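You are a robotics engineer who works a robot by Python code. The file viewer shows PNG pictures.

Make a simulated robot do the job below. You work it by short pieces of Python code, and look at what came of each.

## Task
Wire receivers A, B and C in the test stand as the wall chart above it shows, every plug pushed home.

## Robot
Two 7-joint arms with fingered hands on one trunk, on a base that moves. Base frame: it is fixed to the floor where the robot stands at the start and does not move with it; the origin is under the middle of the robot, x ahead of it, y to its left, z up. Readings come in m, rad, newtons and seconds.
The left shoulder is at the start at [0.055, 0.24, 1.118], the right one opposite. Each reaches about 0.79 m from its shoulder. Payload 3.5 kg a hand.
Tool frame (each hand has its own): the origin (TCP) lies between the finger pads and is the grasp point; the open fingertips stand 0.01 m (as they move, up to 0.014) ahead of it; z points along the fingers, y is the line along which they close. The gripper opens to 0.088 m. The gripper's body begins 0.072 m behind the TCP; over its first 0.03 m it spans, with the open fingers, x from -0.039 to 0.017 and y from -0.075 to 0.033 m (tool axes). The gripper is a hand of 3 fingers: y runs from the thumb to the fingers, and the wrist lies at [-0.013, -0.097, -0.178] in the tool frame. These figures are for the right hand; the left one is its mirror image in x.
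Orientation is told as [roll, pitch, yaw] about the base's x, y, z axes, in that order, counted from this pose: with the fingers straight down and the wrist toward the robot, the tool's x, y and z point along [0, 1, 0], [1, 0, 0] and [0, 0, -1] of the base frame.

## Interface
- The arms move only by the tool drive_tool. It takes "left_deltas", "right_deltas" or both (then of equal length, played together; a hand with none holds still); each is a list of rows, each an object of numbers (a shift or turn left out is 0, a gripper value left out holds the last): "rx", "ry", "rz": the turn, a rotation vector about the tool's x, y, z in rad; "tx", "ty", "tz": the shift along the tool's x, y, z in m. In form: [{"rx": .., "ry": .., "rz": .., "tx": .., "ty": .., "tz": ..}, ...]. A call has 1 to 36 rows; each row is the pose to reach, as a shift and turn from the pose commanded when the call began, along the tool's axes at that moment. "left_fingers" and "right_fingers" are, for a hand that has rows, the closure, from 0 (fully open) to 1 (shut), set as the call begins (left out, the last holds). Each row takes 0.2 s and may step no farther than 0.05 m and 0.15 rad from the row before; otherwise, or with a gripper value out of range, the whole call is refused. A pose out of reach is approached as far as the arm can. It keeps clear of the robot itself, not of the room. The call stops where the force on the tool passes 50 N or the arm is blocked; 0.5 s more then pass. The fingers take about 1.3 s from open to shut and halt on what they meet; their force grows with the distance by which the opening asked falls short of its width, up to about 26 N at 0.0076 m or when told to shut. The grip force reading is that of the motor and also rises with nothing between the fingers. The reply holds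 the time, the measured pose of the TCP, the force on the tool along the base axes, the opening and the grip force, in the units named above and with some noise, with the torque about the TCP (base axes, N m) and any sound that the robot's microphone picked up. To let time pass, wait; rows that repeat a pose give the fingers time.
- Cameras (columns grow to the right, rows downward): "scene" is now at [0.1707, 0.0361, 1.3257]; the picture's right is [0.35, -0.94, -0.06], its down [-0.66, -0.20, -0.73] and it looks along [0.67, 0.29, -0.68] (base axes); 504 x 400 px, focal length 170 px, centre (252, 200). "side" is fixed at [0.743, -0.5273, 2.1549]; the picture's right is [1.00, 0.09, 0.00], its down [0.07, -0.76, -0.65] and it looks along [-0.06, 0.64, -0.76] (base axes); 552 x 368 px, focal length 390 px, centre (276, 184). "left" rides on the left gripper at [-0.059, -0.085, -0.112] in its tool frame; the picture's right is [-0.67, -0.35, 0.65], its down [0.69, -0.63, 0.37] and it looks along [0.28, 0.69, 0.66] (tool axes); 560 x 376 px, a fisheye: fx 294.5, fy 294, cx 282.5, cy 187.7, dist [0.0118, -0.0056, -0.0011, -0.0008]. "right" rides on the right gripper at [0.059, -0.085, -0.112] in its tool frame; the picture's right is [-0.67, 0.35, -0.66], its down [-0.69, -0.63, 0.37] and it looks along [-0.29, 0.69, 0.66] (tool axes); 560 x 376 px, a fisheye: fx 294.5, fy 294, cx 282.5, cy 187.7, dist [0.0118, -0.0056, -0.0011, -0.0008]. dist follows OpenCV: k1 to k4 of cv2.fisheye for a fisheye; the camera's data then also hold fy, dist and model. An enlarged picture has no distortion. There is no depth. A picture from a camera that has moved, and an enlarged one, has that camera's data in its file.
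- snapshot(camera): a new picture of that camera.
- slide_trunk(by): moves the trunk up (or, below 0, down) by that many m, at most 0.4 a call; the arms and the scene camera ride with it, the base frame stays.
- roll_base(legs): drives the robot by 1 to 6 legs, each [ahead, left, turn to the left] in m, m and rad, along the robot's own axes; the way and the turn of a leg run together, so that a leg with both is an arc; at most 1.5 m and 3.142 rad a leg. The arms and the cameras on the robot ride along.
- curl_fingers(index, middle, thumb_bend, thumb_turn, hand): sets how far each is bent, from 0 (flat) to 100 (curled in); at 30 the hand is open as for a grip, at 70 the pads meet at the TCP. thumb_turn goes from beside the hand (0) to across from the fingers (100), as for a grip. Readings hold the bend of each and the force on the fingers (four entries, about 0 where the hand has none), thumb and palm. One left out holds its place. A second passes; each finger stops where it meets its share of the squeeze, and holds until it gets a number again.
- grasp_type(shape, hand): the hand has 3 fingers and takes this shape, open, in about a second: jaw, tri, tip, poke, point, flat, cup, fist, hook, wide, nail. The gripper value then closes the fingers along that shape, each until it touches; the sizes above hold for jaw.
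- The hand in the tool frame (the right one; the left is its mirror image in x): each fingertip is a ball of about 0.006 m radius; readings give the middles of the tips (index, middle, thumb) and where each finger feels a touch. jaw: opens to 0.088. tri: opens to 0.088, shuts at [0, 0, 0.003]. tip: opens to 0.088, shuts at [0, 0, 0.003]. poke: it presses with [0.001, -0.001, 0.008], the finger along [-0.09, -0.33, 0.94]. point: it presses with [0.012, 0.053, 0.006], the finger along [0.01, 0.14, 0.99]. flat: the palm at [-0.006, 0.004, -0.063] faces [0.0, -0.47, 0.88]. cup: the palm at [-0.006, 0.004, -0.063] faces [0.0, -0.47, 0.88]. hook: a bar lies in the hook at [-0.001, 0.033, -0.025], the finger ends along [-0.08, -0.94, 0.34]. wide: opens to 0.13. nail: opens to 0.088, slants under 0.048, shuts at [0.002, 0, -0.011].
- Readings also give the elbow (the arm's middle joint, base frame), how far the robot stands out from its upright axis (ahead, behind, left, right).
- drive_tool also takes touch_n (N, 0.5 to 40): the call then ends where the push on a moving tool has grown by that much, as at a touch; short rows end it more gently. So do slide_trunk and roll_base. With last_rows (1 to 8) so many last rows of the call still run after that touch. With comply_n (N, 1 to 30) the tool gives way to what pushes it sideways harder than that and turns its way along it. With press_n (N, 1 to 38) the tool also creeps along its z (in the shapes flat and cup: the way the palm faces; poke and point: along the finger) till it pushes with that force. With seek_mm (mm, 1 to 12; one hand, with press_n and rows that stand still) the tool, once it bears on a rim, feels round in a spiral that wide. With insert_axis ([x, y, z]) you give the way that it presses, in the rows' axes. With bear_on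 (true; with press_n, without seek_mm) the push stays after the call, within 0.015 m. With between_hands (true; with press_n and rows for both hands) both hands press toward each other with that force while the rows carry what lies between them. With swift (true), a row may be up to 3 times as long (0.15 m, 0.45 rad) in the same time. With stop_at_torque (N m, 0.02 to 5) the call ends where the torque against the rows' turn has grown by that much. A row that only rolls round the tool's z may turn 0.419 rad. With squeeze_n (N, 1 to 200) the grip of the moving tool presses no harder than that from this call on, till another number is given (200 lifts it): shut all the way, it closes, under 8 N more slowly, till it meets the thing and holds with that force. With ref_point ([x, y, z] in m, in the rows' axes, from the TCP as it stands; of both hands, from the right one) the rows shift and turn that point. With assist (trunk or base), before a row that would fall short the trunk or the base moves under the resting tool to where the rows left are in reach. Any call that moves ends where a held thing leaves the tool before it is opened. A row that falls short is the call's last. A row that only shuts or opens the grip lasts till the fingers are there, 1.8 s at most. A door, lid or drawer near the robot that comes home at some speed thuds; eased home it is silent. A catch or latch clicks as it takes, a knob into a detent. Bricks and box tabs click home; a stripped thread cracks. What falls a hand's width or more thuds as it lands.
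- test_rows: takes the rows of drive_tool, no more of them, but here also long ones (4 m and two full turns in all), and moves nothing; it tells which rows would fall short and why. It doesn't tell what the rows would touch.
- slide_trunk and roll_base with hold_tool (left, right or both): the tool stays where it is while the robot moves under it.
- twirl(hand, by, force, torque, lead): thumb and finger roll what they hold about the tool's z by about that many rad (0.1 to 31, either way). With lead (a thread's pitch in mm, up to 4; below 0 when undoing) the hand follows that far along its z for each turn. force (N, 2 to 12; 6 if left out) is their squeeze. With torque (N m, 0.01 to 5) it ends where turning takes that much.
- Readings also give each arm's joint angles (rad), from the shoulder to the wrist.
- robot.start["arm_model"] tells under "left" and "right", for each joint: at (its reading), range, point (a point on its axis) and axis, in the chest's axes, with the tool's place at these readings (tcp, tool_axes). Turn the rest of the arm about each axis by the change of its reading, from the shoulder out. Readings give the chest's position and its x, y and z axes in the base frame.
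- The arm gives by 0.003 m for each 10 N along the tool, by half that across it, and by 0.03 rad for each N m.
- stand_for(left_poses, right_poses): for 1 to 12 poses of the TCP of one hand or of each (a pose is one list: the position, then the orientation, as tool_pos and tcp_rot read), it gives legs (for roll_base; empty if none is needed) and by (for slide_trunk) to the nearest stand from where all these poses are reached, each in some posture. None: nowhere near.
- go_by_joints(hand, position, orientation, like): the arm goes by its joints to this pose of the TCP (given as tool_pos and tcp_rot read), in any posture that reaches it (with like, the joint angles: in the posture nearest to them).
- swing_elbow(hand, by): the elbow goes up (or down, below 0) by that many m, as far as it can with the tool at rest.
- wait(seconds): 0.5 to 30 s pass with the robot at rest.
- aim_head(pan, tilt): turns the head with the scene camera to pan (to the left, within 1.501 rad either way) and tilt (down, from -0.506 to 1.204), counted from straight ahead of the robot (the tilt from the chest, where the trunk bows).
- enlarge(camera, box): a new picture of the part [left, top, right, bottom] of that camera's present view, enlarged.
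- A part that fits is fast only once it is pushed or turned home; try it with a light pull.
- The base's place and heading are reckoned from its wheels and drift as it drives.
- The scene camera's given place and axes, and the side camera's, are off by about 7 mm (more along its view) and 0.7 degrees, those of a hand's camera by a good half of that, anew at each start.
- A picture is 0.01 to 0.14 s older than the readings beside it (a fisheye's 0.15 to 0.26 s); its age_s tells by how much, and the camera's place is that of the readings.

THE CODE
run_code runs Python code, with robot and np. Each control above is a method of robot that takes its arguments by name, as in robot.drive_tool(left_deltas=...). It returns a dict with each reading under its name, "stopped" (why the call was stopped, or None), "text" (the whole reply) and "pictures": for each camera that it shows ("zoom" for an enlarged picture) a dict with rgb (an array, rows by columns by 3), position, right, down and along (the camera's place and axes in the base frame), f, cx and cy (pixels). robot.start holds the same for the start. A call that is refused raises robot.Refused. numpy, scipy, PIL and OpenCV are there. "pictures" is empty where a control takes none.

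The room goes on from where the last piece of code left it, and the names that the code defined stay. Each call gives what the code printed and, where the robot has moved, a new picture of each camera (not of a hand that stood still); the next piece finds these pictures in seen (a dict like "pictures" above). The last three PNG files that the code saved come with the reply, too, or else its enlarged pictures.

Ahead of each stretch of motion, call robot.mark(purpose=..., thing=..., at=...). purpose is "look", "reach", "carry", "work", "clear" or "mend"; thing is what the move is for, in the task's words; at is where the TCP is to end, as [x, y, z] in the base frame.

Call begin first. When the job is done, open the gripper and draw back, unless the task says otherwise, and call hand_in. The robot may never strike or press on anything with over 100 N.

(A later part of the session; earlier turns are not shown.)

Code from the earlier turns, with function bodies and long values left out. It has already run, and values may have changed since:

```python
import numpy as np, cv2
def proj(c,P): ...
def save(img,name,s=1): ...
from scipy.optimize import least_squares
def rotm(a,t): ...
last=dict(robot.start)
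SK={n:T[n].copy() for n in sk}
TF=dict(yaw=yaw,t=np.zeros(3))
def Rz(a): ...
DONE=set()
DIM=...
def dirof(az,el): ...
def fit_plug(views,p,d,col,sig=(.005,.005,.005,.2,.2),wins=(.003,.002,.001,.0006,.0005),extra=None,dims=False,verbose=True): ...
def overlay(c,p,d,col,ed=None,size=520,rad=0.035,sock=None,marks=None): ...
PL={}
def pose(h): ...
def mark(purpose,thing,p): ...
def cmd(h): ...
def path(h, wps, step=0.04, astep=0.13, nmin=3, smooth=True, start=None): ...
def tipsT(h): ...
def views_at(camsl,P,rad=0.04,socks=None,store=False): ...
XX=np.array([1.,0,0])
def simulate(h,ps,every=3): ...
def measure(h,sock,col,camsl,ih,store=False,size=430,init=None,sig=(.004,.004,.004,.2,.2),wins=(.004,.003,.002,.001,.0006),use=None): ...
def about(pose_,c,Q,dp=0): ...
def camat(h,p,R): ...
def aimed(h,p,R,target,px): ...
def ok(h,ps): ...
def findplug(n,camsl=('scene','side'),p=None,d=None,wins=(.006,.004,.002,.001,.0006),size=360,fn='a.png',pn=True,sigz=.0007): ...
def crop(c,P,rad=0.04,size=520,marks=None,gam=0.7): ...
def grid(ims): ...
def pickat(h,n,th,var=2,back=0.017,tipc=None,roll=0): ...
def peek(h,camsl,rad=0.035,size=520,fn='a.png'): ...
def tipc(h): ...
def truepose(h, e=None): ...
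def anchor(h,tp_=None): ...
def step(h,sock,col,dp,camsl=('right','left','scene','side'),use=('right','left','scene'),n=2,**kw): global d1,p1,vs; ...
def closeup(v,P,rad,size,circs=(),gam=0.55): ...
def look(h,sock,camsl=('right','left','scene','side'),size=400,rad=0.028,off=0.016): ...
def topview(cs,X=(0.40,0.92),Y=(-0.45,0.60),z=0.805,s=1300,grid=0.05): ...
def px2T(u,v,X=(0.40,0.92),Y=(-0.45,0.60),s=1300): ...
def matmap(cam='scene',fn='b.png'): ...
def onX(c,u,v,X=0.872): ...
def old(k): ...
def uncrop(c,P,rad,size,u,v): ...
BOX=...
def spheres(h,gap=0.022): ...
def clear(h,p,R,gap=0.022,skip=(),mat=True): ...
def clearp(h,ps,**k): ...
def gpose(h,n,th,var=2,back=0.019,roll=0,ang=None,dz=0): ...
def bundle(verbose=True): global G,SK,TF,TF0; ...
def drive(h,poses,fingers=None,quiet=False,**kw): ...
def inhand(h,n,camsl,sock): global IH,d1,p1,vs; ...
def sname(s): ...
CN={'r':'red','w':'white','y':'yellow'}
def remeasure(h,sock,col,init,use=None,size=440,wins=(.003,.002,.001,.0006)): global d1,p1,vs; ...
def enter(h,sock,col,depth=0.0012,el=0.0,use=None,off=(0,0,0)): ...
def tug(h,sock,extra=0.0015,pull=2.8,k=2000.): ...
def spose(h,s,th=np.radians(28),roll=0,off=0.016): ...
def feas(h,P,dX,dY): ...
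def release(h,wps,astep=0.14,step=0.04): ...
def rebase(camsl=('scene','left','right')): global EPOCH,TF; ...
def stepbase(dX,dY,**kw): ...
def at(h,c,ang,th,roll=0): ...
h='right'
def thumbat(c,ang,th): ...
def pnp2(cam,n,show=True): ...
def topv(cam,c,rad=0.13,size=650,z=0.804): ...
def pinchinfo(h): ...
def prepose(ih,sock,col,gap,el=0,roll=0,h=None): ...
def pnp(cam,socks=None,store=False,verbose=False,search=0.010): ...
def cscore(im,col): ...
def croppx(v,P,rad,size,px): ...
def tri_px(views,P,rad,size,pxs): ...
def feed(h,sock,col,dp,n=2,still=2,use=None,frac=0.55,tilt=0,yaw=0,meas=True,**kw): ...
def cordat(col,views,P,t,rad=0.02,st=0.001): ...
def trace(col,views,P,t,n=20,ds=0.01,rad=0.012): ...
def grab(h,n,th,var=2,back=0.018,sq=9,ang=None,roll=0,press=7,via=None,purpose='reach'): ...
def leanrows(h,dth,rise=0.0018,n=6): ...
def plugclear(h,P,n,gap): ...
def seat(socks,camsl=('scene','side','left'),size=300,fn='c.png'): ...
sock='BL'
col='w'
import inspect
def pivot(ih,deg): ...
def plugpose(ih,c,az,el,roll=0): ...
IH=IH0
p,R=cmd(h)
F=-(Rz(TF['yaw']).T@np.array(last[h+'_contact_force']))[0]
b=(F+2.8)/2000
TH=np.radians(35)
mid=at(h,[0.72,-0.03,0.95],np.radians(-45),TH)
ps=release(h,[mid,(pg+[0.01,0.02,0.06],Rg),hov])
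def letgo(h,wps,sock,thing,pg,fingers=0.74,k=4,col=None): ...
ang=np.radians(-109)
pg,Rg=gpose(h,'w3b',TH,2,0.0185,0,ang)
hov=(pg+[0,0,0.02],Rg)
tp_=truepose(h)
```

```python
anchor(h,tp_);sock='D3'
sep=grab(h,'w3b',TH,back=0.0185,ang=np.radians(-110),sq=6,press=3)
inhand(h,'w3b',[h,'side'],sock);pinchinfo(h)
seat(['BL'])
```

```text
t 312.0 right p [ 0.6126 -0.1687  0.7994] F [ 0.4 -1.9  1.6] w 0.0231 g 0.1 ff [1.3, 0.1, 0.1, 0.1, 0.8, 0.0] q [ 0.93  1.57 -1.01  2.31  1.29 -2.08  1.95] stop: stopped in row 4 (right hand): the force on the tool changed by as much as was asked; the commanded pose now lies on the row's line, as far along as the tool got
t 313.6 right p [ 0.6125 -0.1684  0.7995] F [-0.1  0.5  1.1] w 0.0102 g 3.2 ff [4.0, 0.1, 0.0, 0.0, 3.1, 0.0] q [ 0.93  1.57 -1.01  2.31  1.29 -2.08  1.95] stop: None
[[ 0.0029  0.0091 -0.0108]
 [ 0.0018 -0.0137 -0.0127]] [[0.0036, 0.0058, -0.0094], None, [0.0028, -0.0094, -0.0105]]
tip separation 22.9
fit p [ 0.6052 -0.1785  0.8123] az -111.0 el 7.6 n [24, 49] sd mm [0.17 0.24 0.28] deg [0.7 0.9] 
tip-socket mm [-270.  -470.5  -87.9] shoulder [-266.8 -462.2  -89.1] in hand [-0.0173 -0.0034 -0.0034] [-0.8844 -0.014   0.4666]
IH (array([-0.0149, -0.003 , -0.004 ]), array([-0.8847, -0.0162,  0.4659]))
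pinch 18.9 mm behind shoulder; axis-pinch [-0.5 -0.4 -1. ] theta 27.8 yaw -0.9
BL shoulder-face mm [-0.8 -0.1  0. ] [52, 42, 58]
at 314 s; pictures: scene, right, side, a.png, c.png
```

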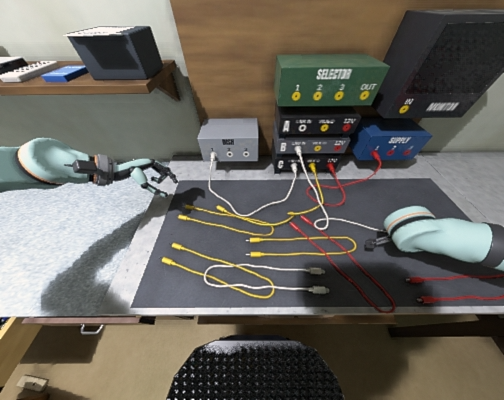

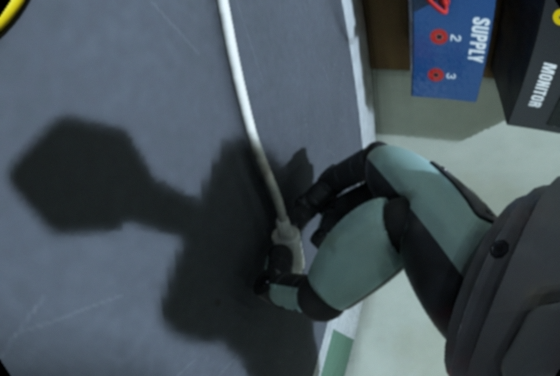

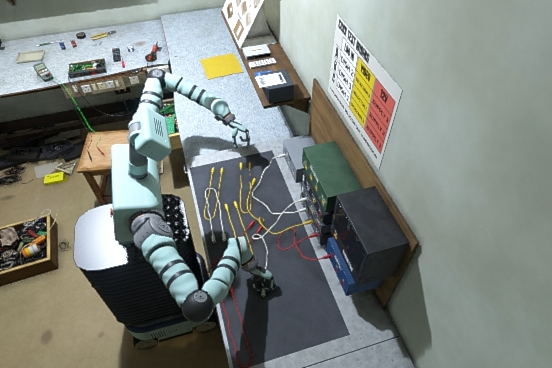

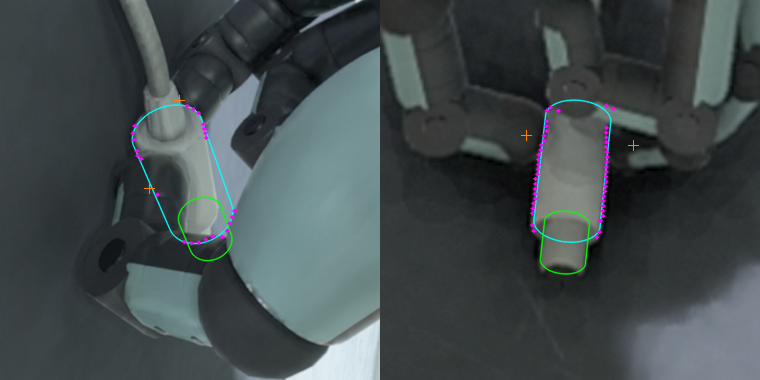

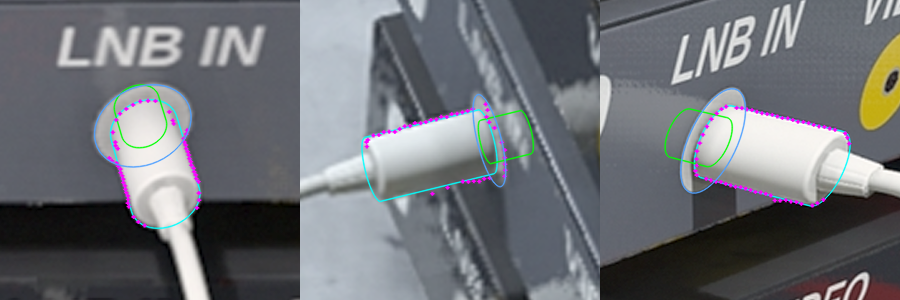

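```python
seat(['CL','BL','D1'])
pre=prepose(IH,sock,col,0.012,el=4)
mark('carry','white lead plug to DISH 3',pre[0])
p,R=cmd(h)
r=drive(h,[(p+[0,0,0.002],R),(p+[0,0,0.006],R),(p+[0,0,0.010],R)],fingers=1.0,squeeze_n=12)
print(last[h+'_fingertips'],last[h+'_touch'])
pt,Rt=pose(h);PL['w3b']=(pt+Rt@IH[0],Rt@IH[1]);inhand(h,'w3b',[h,'side'],sock);pinchinfo(h)
```

```text
CL shoulder-face mm [ 0.7  0.4 -0.2] [41, 35, 52]
BL shoulder-face mm [-0.8 -0.1  0. ] [52, 42, 58]
D1 shoulder-face mm [-0.1 -0.2 -0.2] [50, 28, 58]
t 314.5 right p [ 0.612  -0.1692  0.8088] F [-1.  -0.2  0.4] w 0.0088 g 5.5 ff [4.2, 0.0, 0.0, 0.1, 4.2, 0.1] q [ 0.95  1.59 -0.99  2.32  1.32 -2.08  1.94] stop: None
[[0.0038, 0.0083, -0.0099], [-0.0072, -0.0021, -0.0488], [0.0022, -0.0129, -0.0116]] [[0.0025, 0.0052, -0.0103], None, [0.0022, -0.0085, -0.0114]]
fit p [ 0.6057 -0.1792  0.8197] az -107.8 el 13.5 n [24, 48] sd mm [0.15 0.28 0.25] deg [0.6 0.9] 
tip-socket mm [-268.9 -471.1  -79.6] shoulder [-266.3 -462.8  -81.7] in hand [-0.0157 -0.0025 -0.0022] [-0.9265  0.0399  0.3741]
IH (array([-0.0157, -0.0011, -0.0048]), array([-0.9273,  0.0371,  0.3726]))
pinch 19.6 mm behind shoulder; axis-pinch [-0.5  0.5 -1.4] theta 21.9 yaw 2.1
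at 315 s; pictures: scene, right, side, c.png, a.png
```

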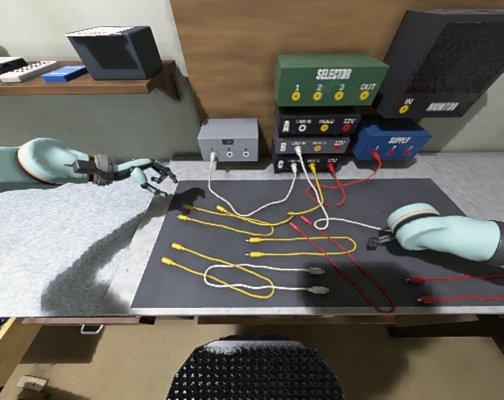

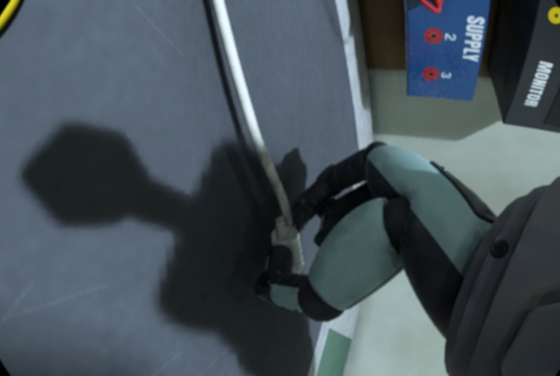

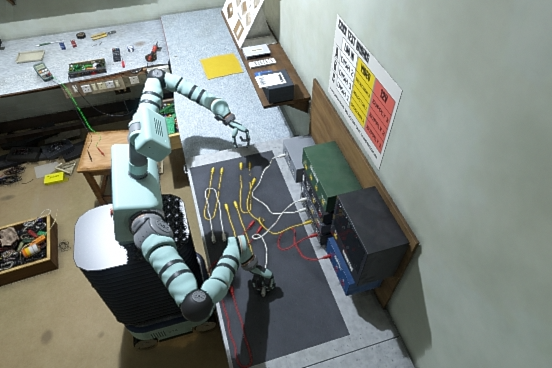

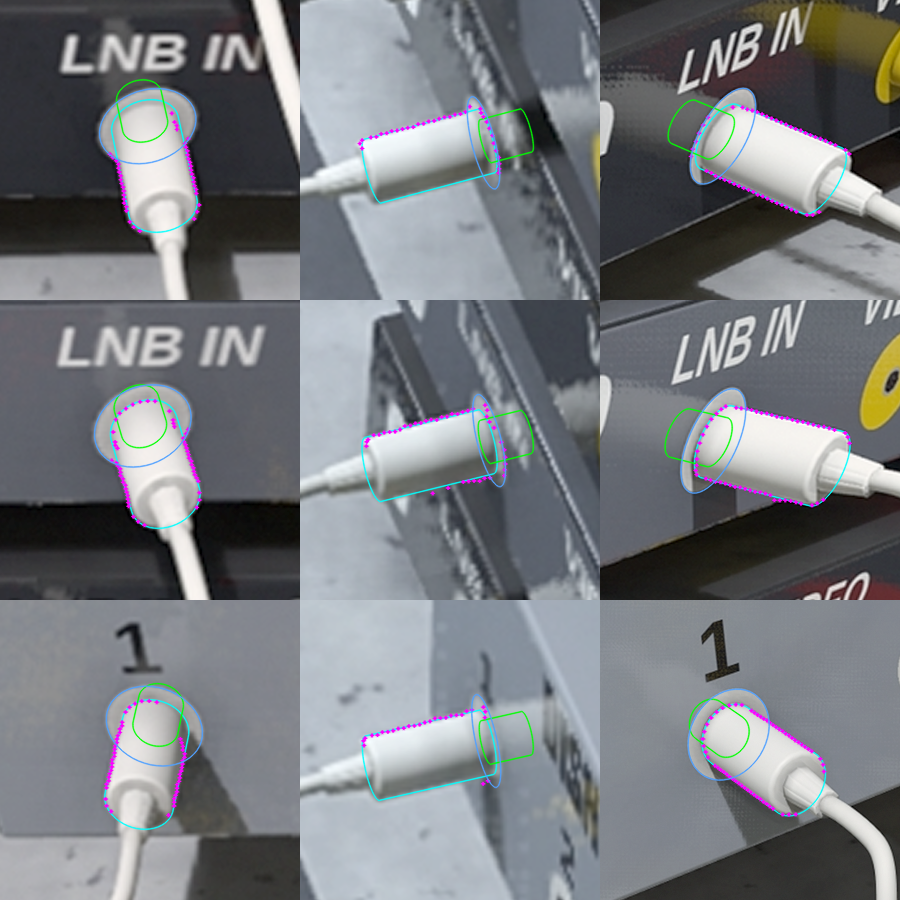

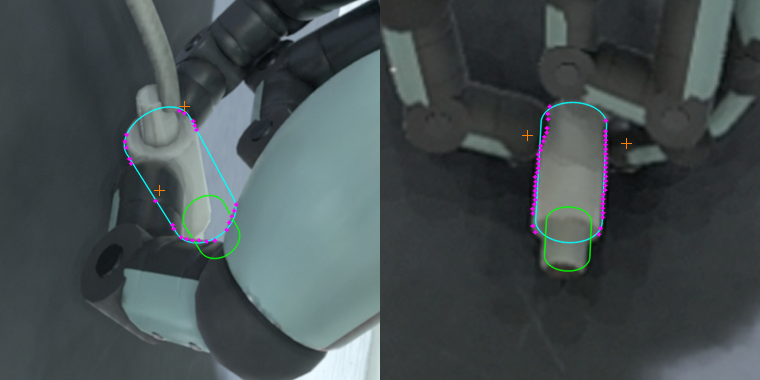

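```python
for dpv in (0,5,10):
    ih=pivot(IH,dpv)
    for roll in (0,8,14):
        P=prepose(ih,sock,col,-0.009,el=0,roll=roll);print(dpv,roll,clear(h,*P,gap=0.01),ok(h,path(h,[(P[0]+[-0.1,-0.1,0.05],P[1]),P])))
print(BOX)
```

```text
0 0 (np.float64(0.003946452912629413), 'midPIP', 'dish') True
0 8 (np.float64(0.003946452912629413), 'midPIP', 'dish') True
0 14 (np.float64(0.003946452912629413), 'midPIP', 'dish') True
5 0 (np.float64(0.0020880962606723077), 'midPIP', 'dish') True
5 8 (np.float64(0.0020880962606723077), 'midPIP', 'dish') True
5 14 (np.float64(0.0020880962606723077), 'midPIP', 'dish') True
10 0 (np.float64(-0.00964908814054772), 'wrist', 'sel') True
10 8 (np.float64(-0.00964908814054772), 'wrist', 'sel') True
10 14 (np.float64(-0.0077017568118119065), 'wrist', 'sel') True
{'sup': ([0.872, -0.295, 0.872], [1.0, -0.107, 0.962]), 'mon': ([0.872, -0.331, 1.017], [1.05, -0.112, 1.27]), 'dish': ([0.872, 0.244, 0.872], [1.0, 0.431, 0.962]), 'sel': ([0.872, -0.056, 1.052], [1.0, 0.192, 1.136]), 'rec': ([0.872, -0.046, 0.8], [1.0, 0.183, 1.021]), 'board': ([0.995, -0.35, 0.8], [1.05, 0.55, 1.25])}
at 315 s; pictures: scene, side
```

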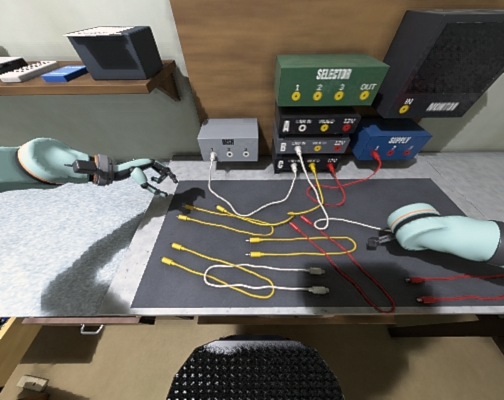

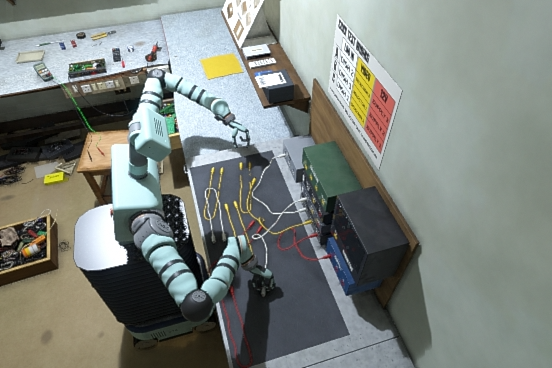

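```python
IHe=pivot(IH,3)
pre=prepose(IHe,sock,col,0.012,el=7)
w1=plugpose(IH,[0.625,-0.175,0.86],-100,22)
w2=plugpose(IHe,[0.70,-0.03,0.95],-55,25)
w3=plugpose(IHe,[0.73,0.18,0.97],-18,24)
w4=plugpose(IHe,[0.79,0.28,0.925],-2,16)
ps=path(h,[w1,w2,w3,w4,pre],step=0.038);ps+=[ps[-1]];print(len(ps));clearp(h,ps[3:],gap=0.01);assert ok(h,ps)
r=drive(h,ps,fingers=1.0,squeeze_n=15)
print(last[h+'_fingertips'],last[h+'_touch'])
p1,d1,vs=measure(h,sock,col,[h,'left','scene','side'],IHe,use=[h,'left','scene'])
```

```text
21
clearance 26.0 mm midPIP-dish row 16/18
t 319.9 right p [0.841  0.2845 0.8899] F [ 0.3  0.1 -0.7] w 0.0071 g 6.7 ff [6.6, 0.0, 0.0, 0.0, 6.6, 0.0] q [ 1.55  0.56 -0.91  1.3   1.65 -1.19 -0.4 ] stop: None
[[0.0038, 0.0083, -0.0099], [-0.0074, -0.0024, -0.0489], [0.0038, -0.0129, -0.0121]] [[0.0028, 0.0044, -0.0096], None, [0.0031, -0.0094, -0.0109]]
fit p [0.8534 0.2864 0.9001] az 3.0 el 3.3 n [20, 24, 28] sd mm [0.18 0.21 0.2 ] deg [0.7 0.6] 
tip-socket mm [-9.7  3.3 -0.7] shoulder [-18.6   2.8  -1.2] in hand [-0.0155  0.0026 -0.0038] [-0.9183  0.095   0.3842]
at 320 s; pictures: scene, right, side, a.png
```

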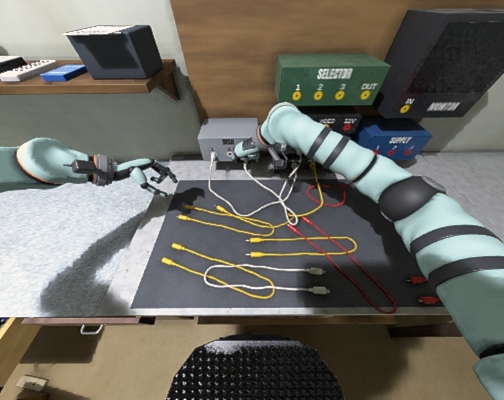

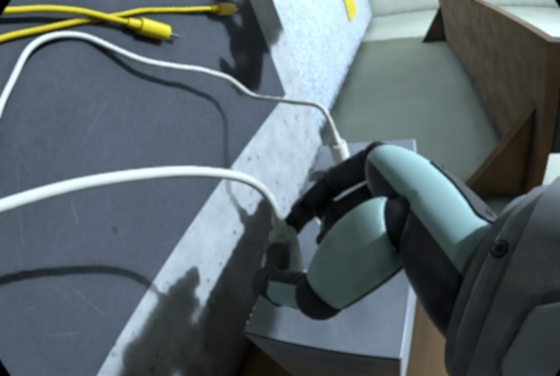

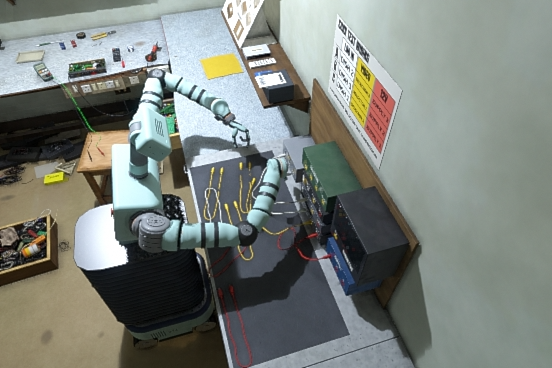

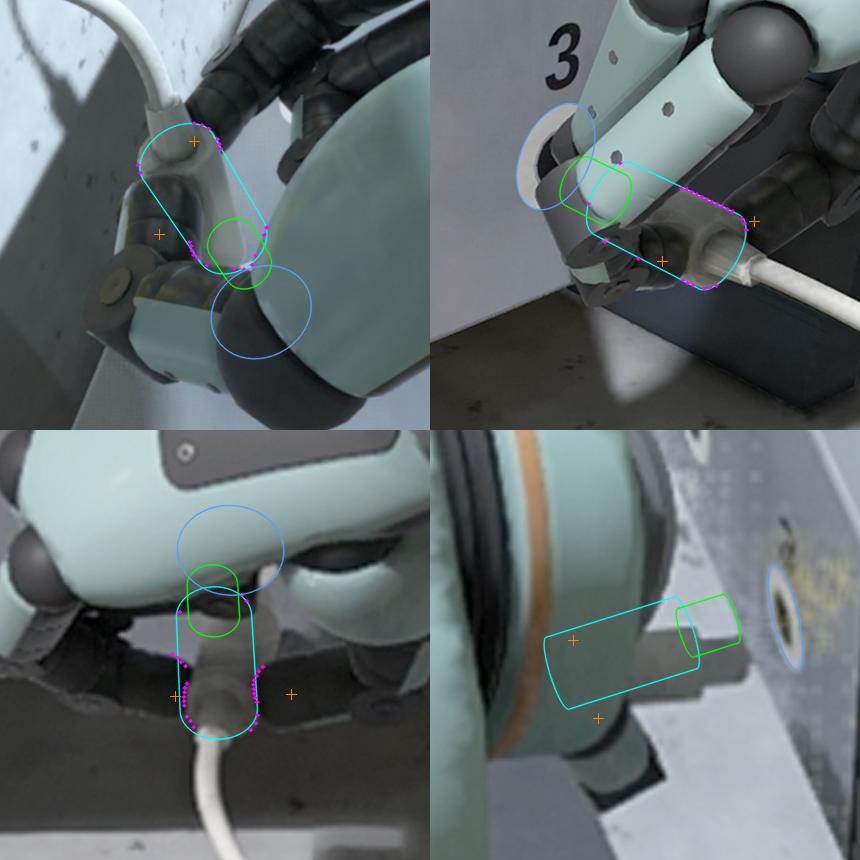

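```python
c=tipsT(h)[[0,2]].mean(0);print(c)
d0=dirof(np.radians(-14),np.radians(5));p0=np.array([0.8535,0.2795,0.9005])
p1,d1,vs=measure(h,sock,col,[h,'left','scene','side'],None,init=(p0,d0),size=520,wins=(.003,.002,.001,.0006))
```

```text
[0.8327 0.2825 0.8981]
fit p [0.8531 0.2837 0.8986] az -3.6 el -0.3 n [15, 24, 35, 5] sd mm [0.25 0.29 0.26] deg [0.9 0.8] 
tip-socket mm [-10.   -0.5  -2.8] shoulder [-18.9   0.1  -2.8] in hand [-0.0146 -0.0002 -0.0025] [-0.8965 -0.0209  0.4425]
at 320 s; pictures: a.png
```

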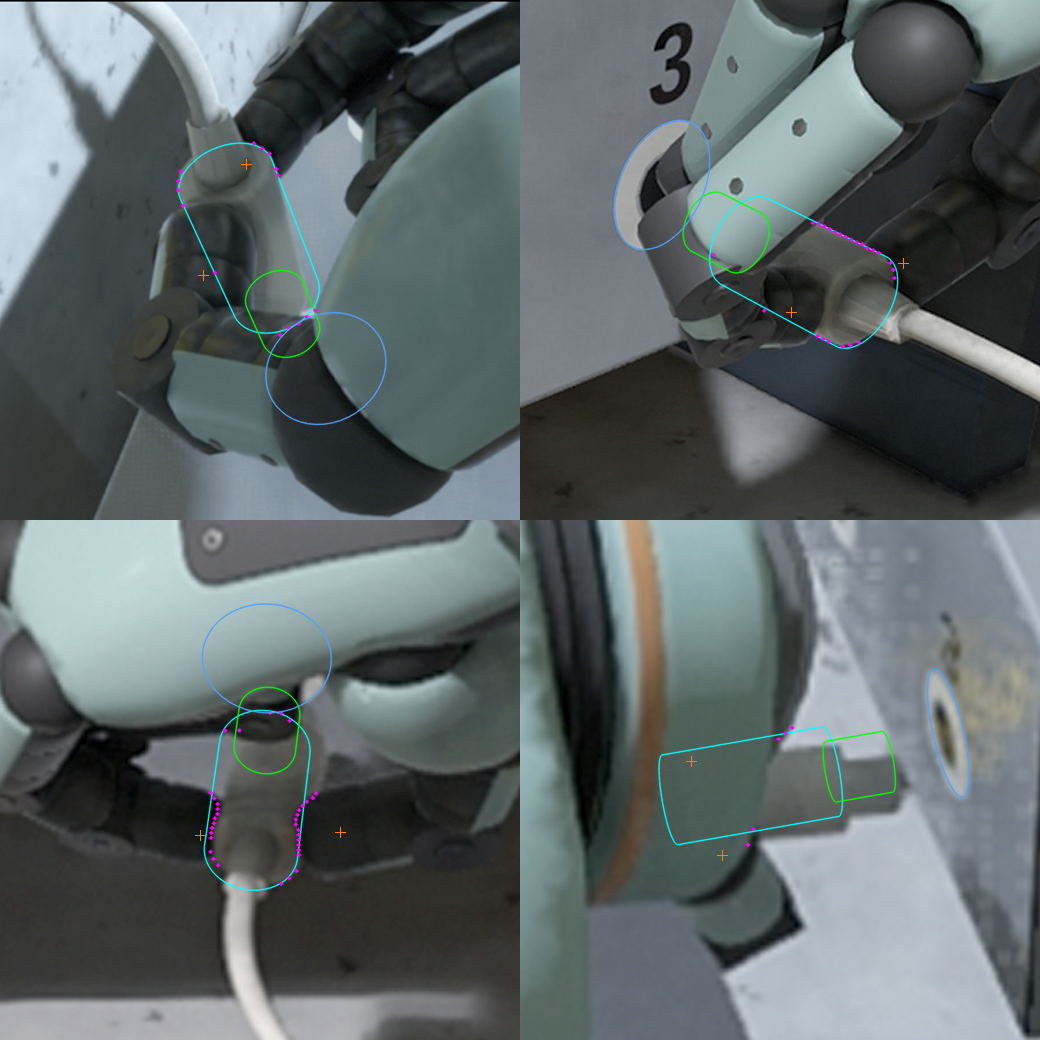

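```python
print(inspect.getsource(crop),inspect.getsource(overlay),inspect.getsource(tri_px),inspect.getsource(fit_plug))
cc=np.array([0.848,0.281,0.900])
save(grid([crop(v,cc,0.03,600,gam=0.6) for v in vs]),'a.png')
```

```text
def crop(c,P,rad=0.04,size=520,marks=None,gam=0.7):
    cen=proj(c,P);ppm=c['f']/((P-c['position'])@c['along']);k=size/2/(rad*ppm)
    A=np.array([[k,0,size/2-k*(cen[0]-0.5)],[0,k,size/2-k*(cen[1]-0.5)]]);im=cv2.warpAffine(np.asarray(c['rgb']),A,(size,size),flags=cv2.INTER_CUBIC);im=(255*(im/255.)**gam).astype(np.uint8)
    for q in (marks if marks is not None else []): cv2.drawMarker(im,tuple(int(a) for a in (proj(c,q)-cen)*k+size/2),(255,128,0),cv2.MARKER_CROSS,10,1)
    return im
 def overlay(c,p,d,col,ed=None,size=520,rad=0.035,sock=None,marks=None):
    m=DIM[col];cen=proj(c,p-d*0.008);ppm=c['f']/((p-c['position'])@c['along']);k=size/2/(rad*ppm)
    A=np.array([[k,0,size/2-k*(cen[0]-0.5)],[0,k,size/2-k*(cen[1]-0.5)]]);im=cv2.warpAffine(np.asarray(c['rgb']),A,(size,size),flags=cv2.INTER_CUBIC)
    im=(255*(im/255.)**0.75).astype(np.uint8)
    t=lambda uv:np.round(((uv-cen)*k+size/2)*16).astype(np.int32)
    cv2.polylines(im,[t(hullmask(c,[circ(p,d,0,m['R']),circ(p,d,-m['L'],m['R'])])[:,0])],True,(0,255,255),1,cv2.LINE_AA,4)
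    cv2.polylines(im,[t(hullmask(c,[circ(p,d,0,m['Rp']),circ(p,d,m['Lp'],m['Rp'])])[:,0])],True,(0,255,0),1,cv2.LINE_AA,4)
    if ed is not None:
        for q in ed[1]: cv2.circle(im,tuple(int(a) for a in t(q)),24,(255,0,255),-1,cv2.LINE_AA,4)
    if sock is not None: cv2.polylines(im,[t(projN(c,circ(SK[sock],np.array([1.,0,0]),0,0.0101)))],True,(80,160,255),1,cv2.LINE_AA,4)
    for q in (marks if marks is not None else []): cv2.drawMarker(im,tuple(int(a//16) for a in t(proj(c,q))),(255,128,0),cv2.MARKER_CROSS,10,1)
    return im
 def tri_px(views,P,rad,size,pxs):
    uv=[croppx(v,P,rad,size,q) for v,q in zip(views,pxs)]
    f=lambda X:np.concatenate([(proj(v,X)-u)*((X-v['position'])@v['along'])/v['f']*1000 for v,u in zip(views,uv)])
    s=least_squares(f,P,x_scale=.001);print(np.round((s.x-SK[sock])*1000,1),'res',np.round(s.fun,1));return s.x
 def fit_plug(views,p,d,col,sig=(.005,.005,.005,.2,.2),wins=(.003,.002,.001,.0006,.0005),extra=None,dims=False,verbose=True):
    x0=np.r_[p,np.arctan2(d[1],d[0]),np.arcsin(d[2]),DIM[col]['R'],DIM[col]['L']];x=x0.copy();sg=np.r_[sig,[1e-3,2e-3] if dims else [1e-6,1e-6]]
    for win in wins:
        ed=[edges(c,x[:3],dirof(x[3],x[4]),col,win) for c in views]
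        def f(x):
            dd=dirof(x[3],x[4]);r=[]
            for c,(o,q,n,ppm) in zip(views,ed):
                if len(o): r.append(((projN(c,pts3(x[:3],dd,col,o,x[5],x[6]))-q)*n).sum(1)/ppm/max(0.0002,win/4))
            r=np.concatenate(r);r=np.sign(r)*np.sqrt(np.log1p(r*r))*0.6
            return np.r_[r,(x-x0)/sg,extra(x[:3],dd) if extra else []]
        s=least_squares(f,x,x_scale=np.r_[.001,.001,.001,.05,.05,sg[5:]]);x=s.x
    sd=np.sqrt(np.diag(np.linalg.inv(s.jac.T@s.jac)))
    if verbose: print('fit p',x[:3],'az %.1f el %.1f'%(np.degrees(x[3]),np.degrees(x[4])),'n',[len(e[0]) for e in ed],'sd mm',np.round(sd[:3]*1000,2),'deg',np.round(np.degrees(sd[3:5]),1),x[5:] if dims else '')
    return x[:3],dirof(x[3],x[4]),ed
at 320 s; pictures: a.png
```

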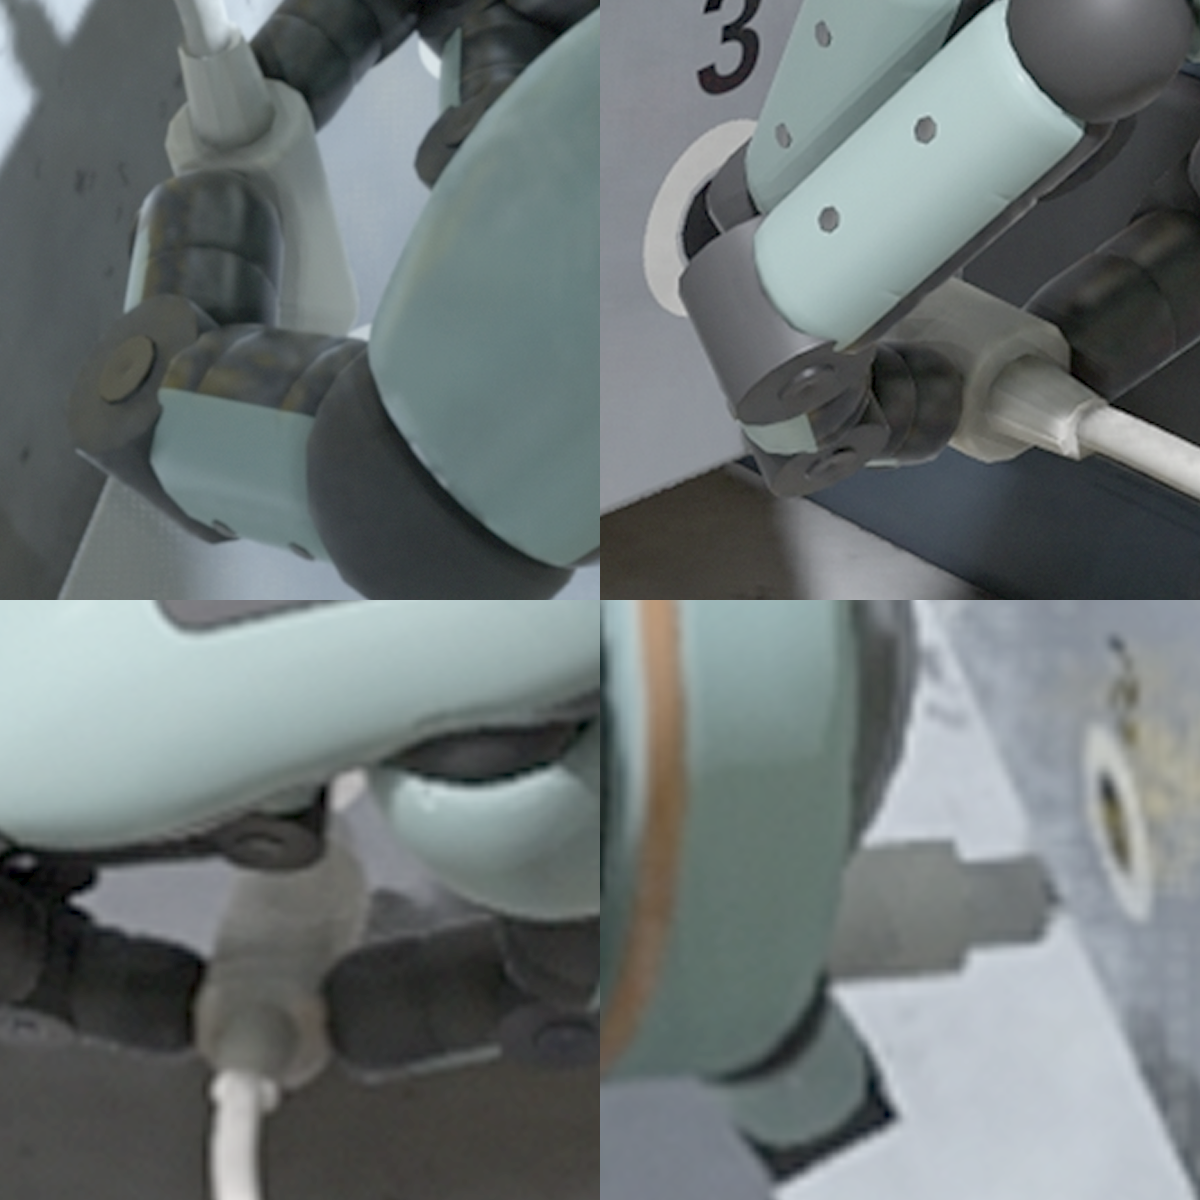

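```python
def axisfit(vs,cc,rad,size,obs,col,p0,d0):
    # obs: (view index, feature, px); features: tip, sh, rear, boot
    m=DIM[col]
    def f(x):
        d=dirof(x[3],x[4]);S=dict(tip=m['Lp'],sh=0,rear=-m['L'],boot=-m['L']-x[5]);r=[]
        for i,k,px in obs:
            v=vs[i];X=x[:3]+d*S[k];r+=list((proj(v,X)-croppx(v,cc,rad,size,px))*((X-v['position'])@v['along'])/v['f']*1000)
        return np.r_[r,(x[5]-0.009)*300]
    s=least_squares(f,np.r_[p0,np.arctan2(d0[1],d0[0]),np.arcsin(d0[2]),0.009],x_scale=[.001,.001,.001,.05,.05,.001]);x=s.x
    print(x[:3],np.degrees(x[3:5]),x[5],'res',np.round(s.fun,1));return x[:3],dirof(x[3],x[4])
pa,da=axisfit(vs,cc,0.03,600,[(0,'boot',(207,45)),(1,'boot',(488,428)),(2,'boot',(245,488)),(0,'rear',(232,122)),(1,'rear',(418,395)),(2,'rear',(260,432)),(3,'sh',(360,305)),(3,'tip',(443,297))],col,p0,d0)
p1,d1,vs2=measure(h,sock,col,[h,'left','scene','side'],None,init=(pa,da),size=520,wins=(.001,.0006),sig=(.001,.001,.001,.04,.04))
```

```text
[0.8534 0.281  0.8975] [-8.9065 -2.7844] 0.010245348601198922 res [ 0.5  0.8 -0.2  0.1 -0.6  1.   0.5  1.6 -0.1 -0.3 -0.3  0.4 -1.  -0.
 -0.4  0.1  0.4]
fit p [0.8544 0.281  0.8967] az -8.0 el -3.7 n [4, 24, 31, 6] sd mm [0.24 0.22 0.22] deg [0.6 0.6] 
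tip-socket mm [-8.7 -3.8 -5.2] shoulder [-17.6  -2.6  -4.6] in hand [-0.0151 -0.0028 -0.0003] [-0.865  -0.0971  0.4923]
at 320 s; pictures: a.png
```

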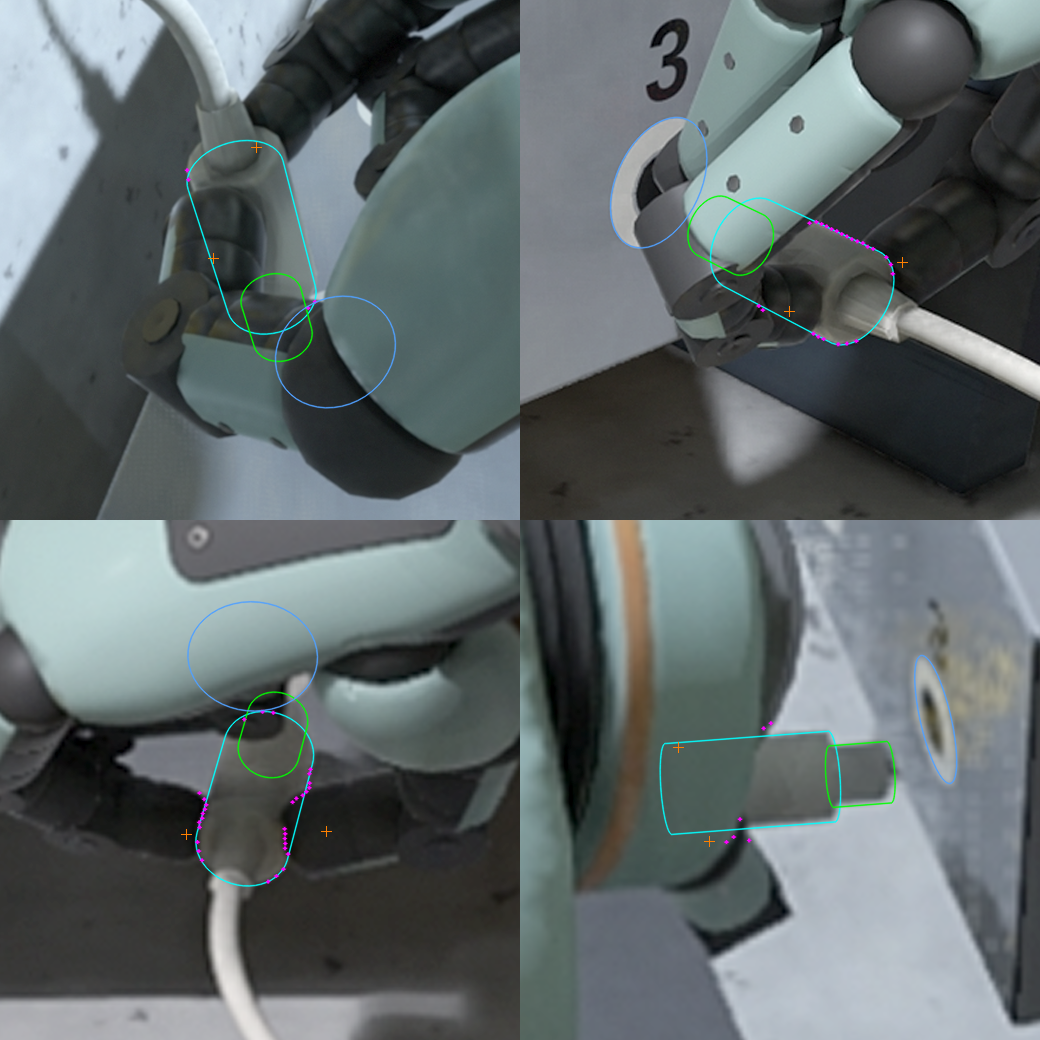

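```python
p1=(p1+pa)/2;d1=(d1+da)/np.linalg.norm(d1+da)
enter(h,sock,col,depth=0.0008,el=1.5,use=('left','scene','side'))
```

```text
clearance 10.7 mm thDIP-dish row 0/1
t 322.0 right p [0.8491 0.2842 0.8942] F [-0.6  0.4 -0.8] w 0.007 g 6.6 ff [6.3, 0.0, 0.0, 0.0, 6.4, 0.0] q [ 1.53  0.55 -0.86  1.25  1.71 -1.18 -0.66] stop: None
[[0.0034, 0.0082, -0.0096], [-0.0074, -0.0024, -0.0489], [0.0029, -0.0126, -0.0112]] [[0.0012, 0.0054, -0.0077], None, [0.0022, -0.009, -0.0089]]
fit p [0.8629 0.2827 0.9019] az -0.7 el -2.0 n [19, 32, 13] sd mm [0.13 0.21 0.24] deg [0.7 0.8] 
tip-socket mm [-0.1 -1.   0.2] shoulder [-9.1 -0.9  0.5] in hand [-0.0157 -0.0029  0.0004] [-0.8351 -0.1166  0.5376]
at 322 s; pictures: scene, right, side, a.png
```

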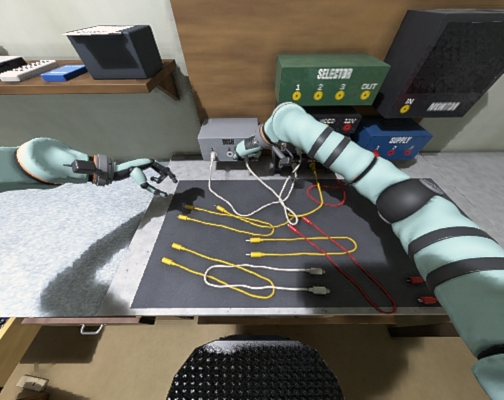

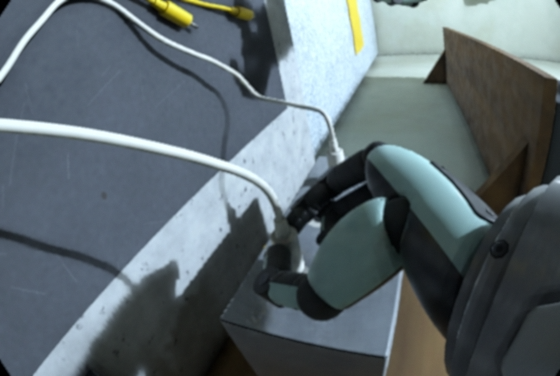

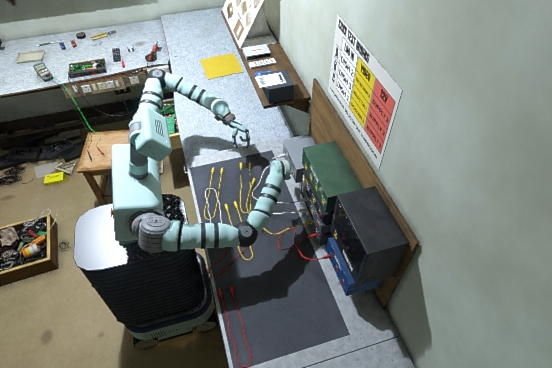

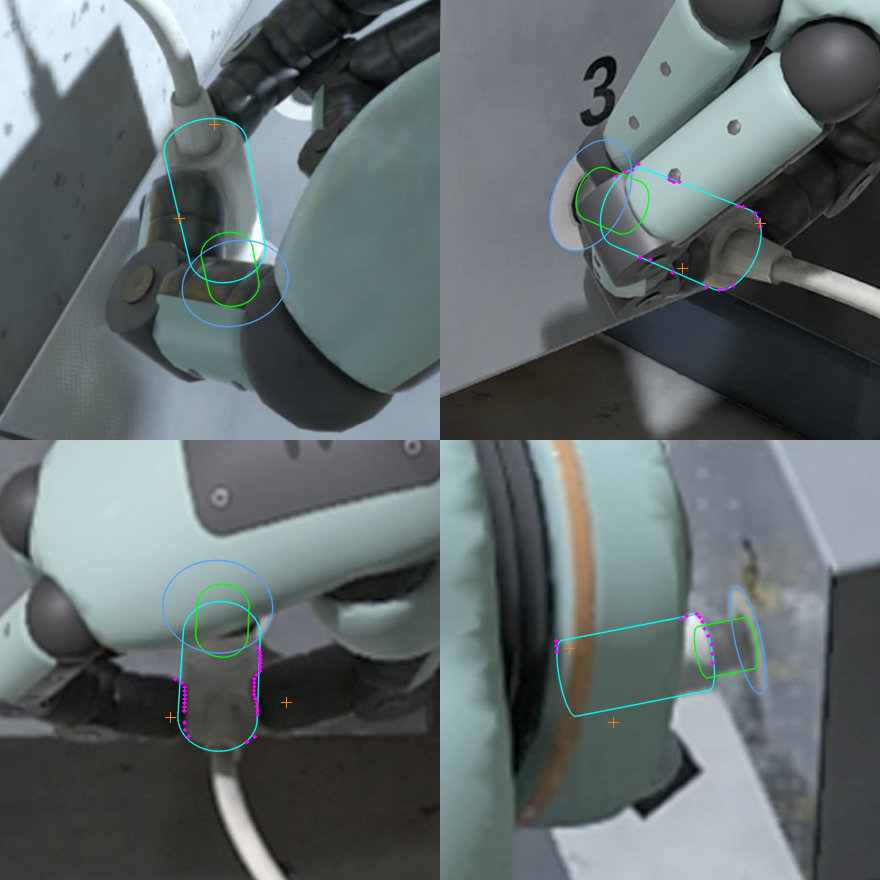

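```python
p,R=cmd(h);c=p+R@np.array(last[h+'_fingertips'])[[0,2]].mean(0)
f=lambda dp,t: about((p,R),c,rotm(np.array([0,1.,0]),-np.radians(t)),np.array(dp))
ps=[f([0,0.0007,-0.0005],1),f([0.0012,0.0007,-0.001],2),f([0.0026,0.0007,-0.001],2),f([0.004,0.0007,-0.001],2)];ps+=[ps[-1]]*2
r=drive(h,ps);print(last[h+'_fingertips'],last[h+'_touch'])
remeasure(h,sock,col,(SK[sock]-XX*0.007,XX),use=(h,'left','scene','side'))
```

```text
t 323.6 right p [0.856  0.2818 0.8934] F [-0.7 -3.9  0.2] w 0.007 g 15.2 ff [12.2, 0.1, 0.0, 0.1, 15.4, 0.0] q [ 1.52  0.55 -0.86  1.25  1.68 -1.16 -0.67] stop: None
[[0.008, 0.0068, -0.0105], [-0.0074, -0.0024, -0.0489], [0.0029, -0.0126, -0.0112]] [[0.0075, 0.0044, -0.0111], None, [0.003, -0.0082, -0.0104]]
fit p [0.8661 0.282  0.9004] az 5.4 el -0.0 n [11, 16, 33, 15] sd mm [0.14 0.16 0.18] deg [0.7 0.7] 
tip-socket mm [ 3.1 -0.8 -1. ] shoulder [-5.9 -1.7 -1. ] in hand [-0.0123 -0.0009 -0.0004] [-0.8419 -0.0092  0.5396]
at 324 s; pictures: scene, right, side, a.png
```

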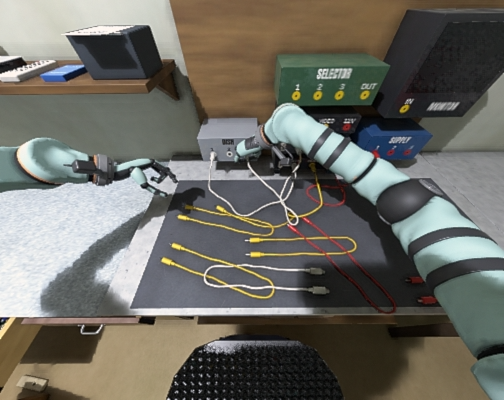

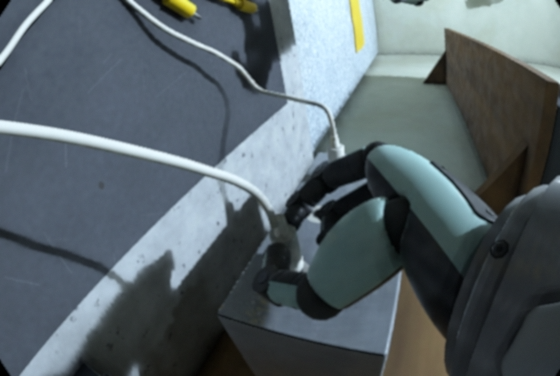

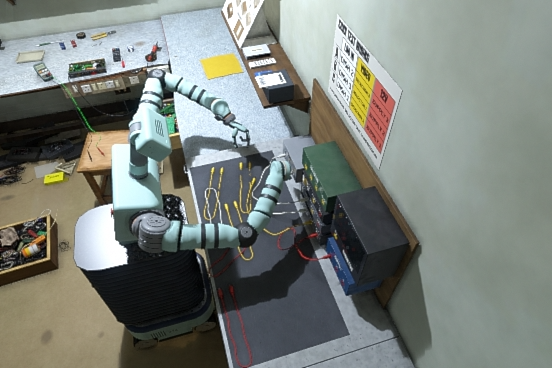

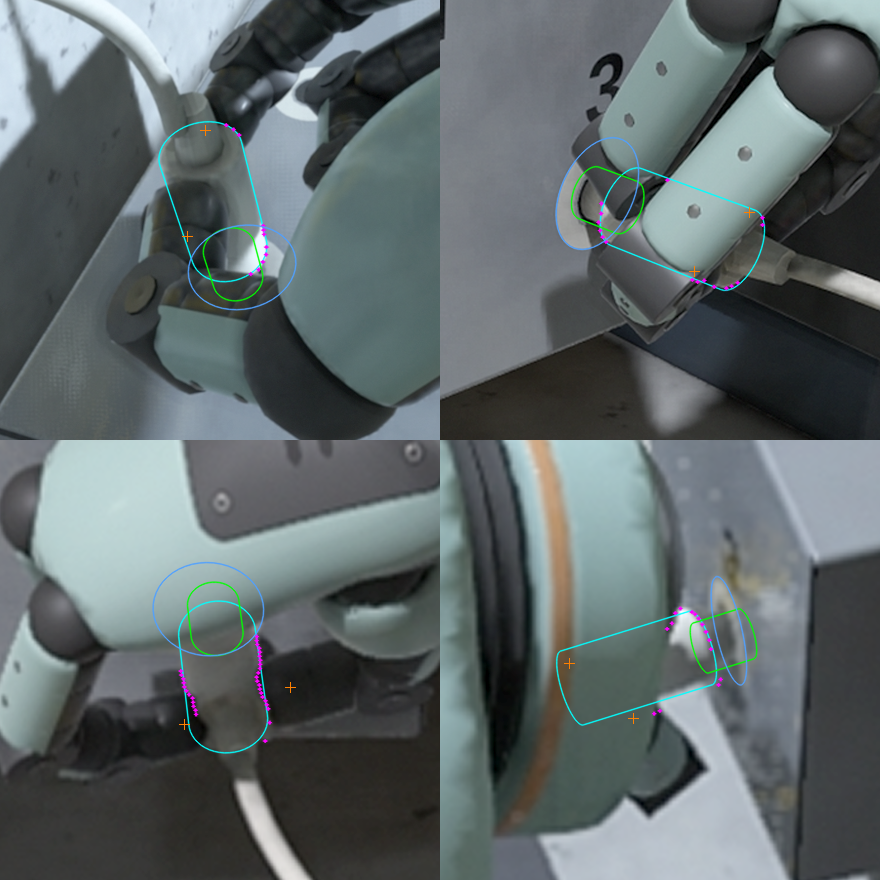

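```python
cc=SK[sock]-XX*0.018
vs=views_at([h,'left','scene','side'],cc,rad=0.04)
save(grid([crop(v,cc,0.028,560,gam=0.6) for v in vs]),'a.png');print(tipsT(h)-SK[sock])
```

```text
[[-0.029   0.0037 -0.0034]
 [-0.0358 -0.0063  0.0372]
 [-0.0232 -0.0152 -0.0001]]
at 324 s; pictures: a.png
```

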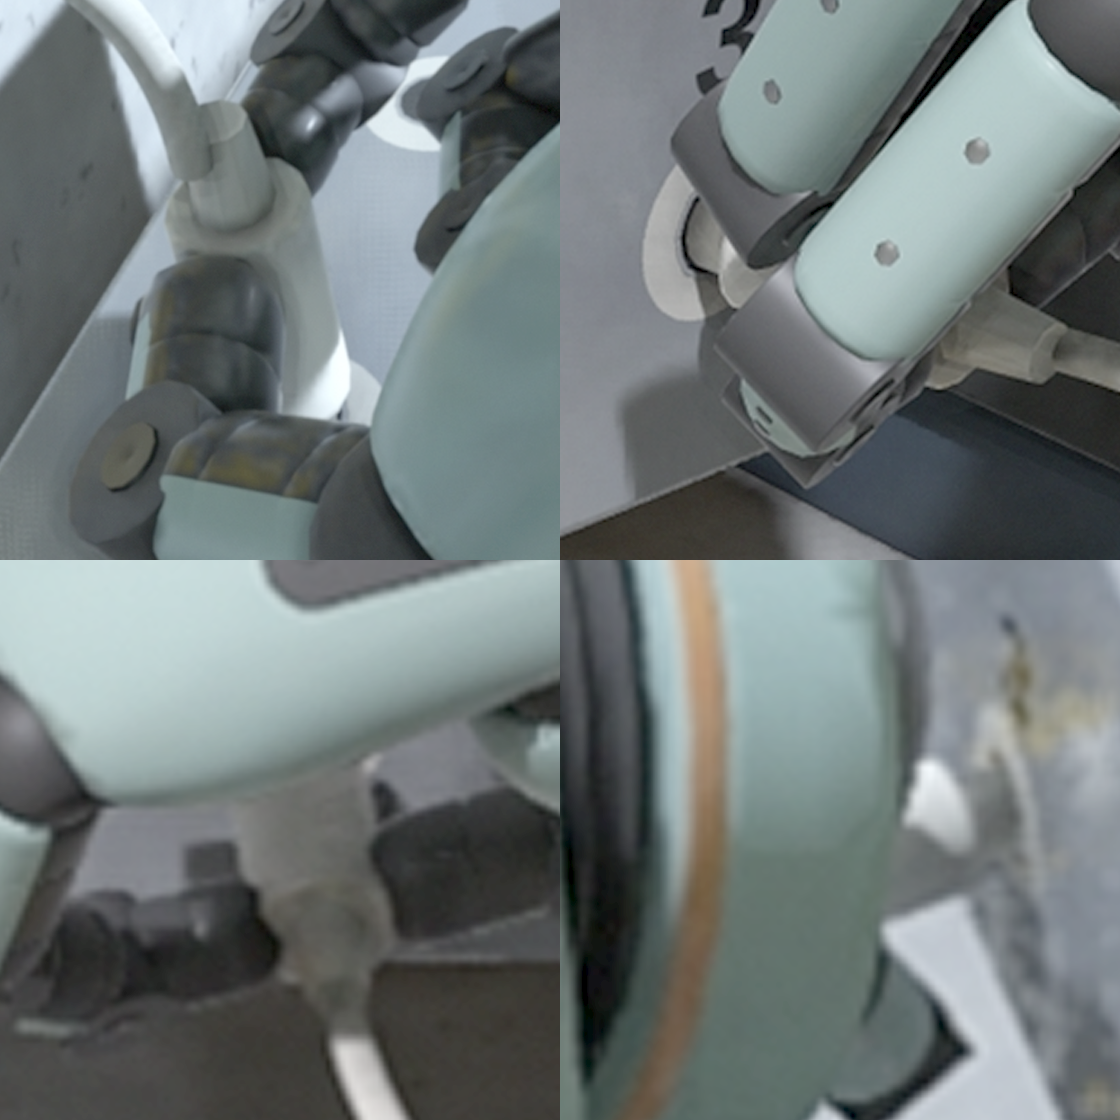

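```python
r=feed(h,sock,col,[0.003,0.0014,0.0004],n=3,yaw=-7,meas=False)
remeasure(h,sock,col,(SK[sock]-XX*0.005,XX),use=(h,'left','scene','side'))
```

```text
clear (np.float64(0.01227289908989871), 'midPIP', 'dish')
t 324.6 right p [0.8562 0.2835 0.8936] F [-6.8 -2.4  1.2] w 0.0071 g 15.2 ff [13.5, 0.1, 0.0, 0.0, 15.8, 0.0] q [ 1.54  0.55 -0.89  1.29  1.56 -1.13 -0.49] stop: None
[[0.008, 0.0068, -0.0105], [-0.0074, -0.0024, -0.0489], [0.0032, -0.0135, -0.0124]] [[0.0077, 0.0036, -0.0119], None, [0.0034, -0.0093, -0.0104]]
fit p [0.8664 0.2834 0.9001] az 4.2 el -3.8 n [10, 22, 47, 11] sd mm [0.16 0.16 0.22] deg [0.6 0.8] 
tip-socket mm [ 3.4  0.4 -1.9] shoulder [-5.6 -0.2 -1.3] in hand [-0.0121 -0.      0.0001] [-0.8003  0.085   0.5935]
at 325 s; pictures: scene, right, side, a.png
```

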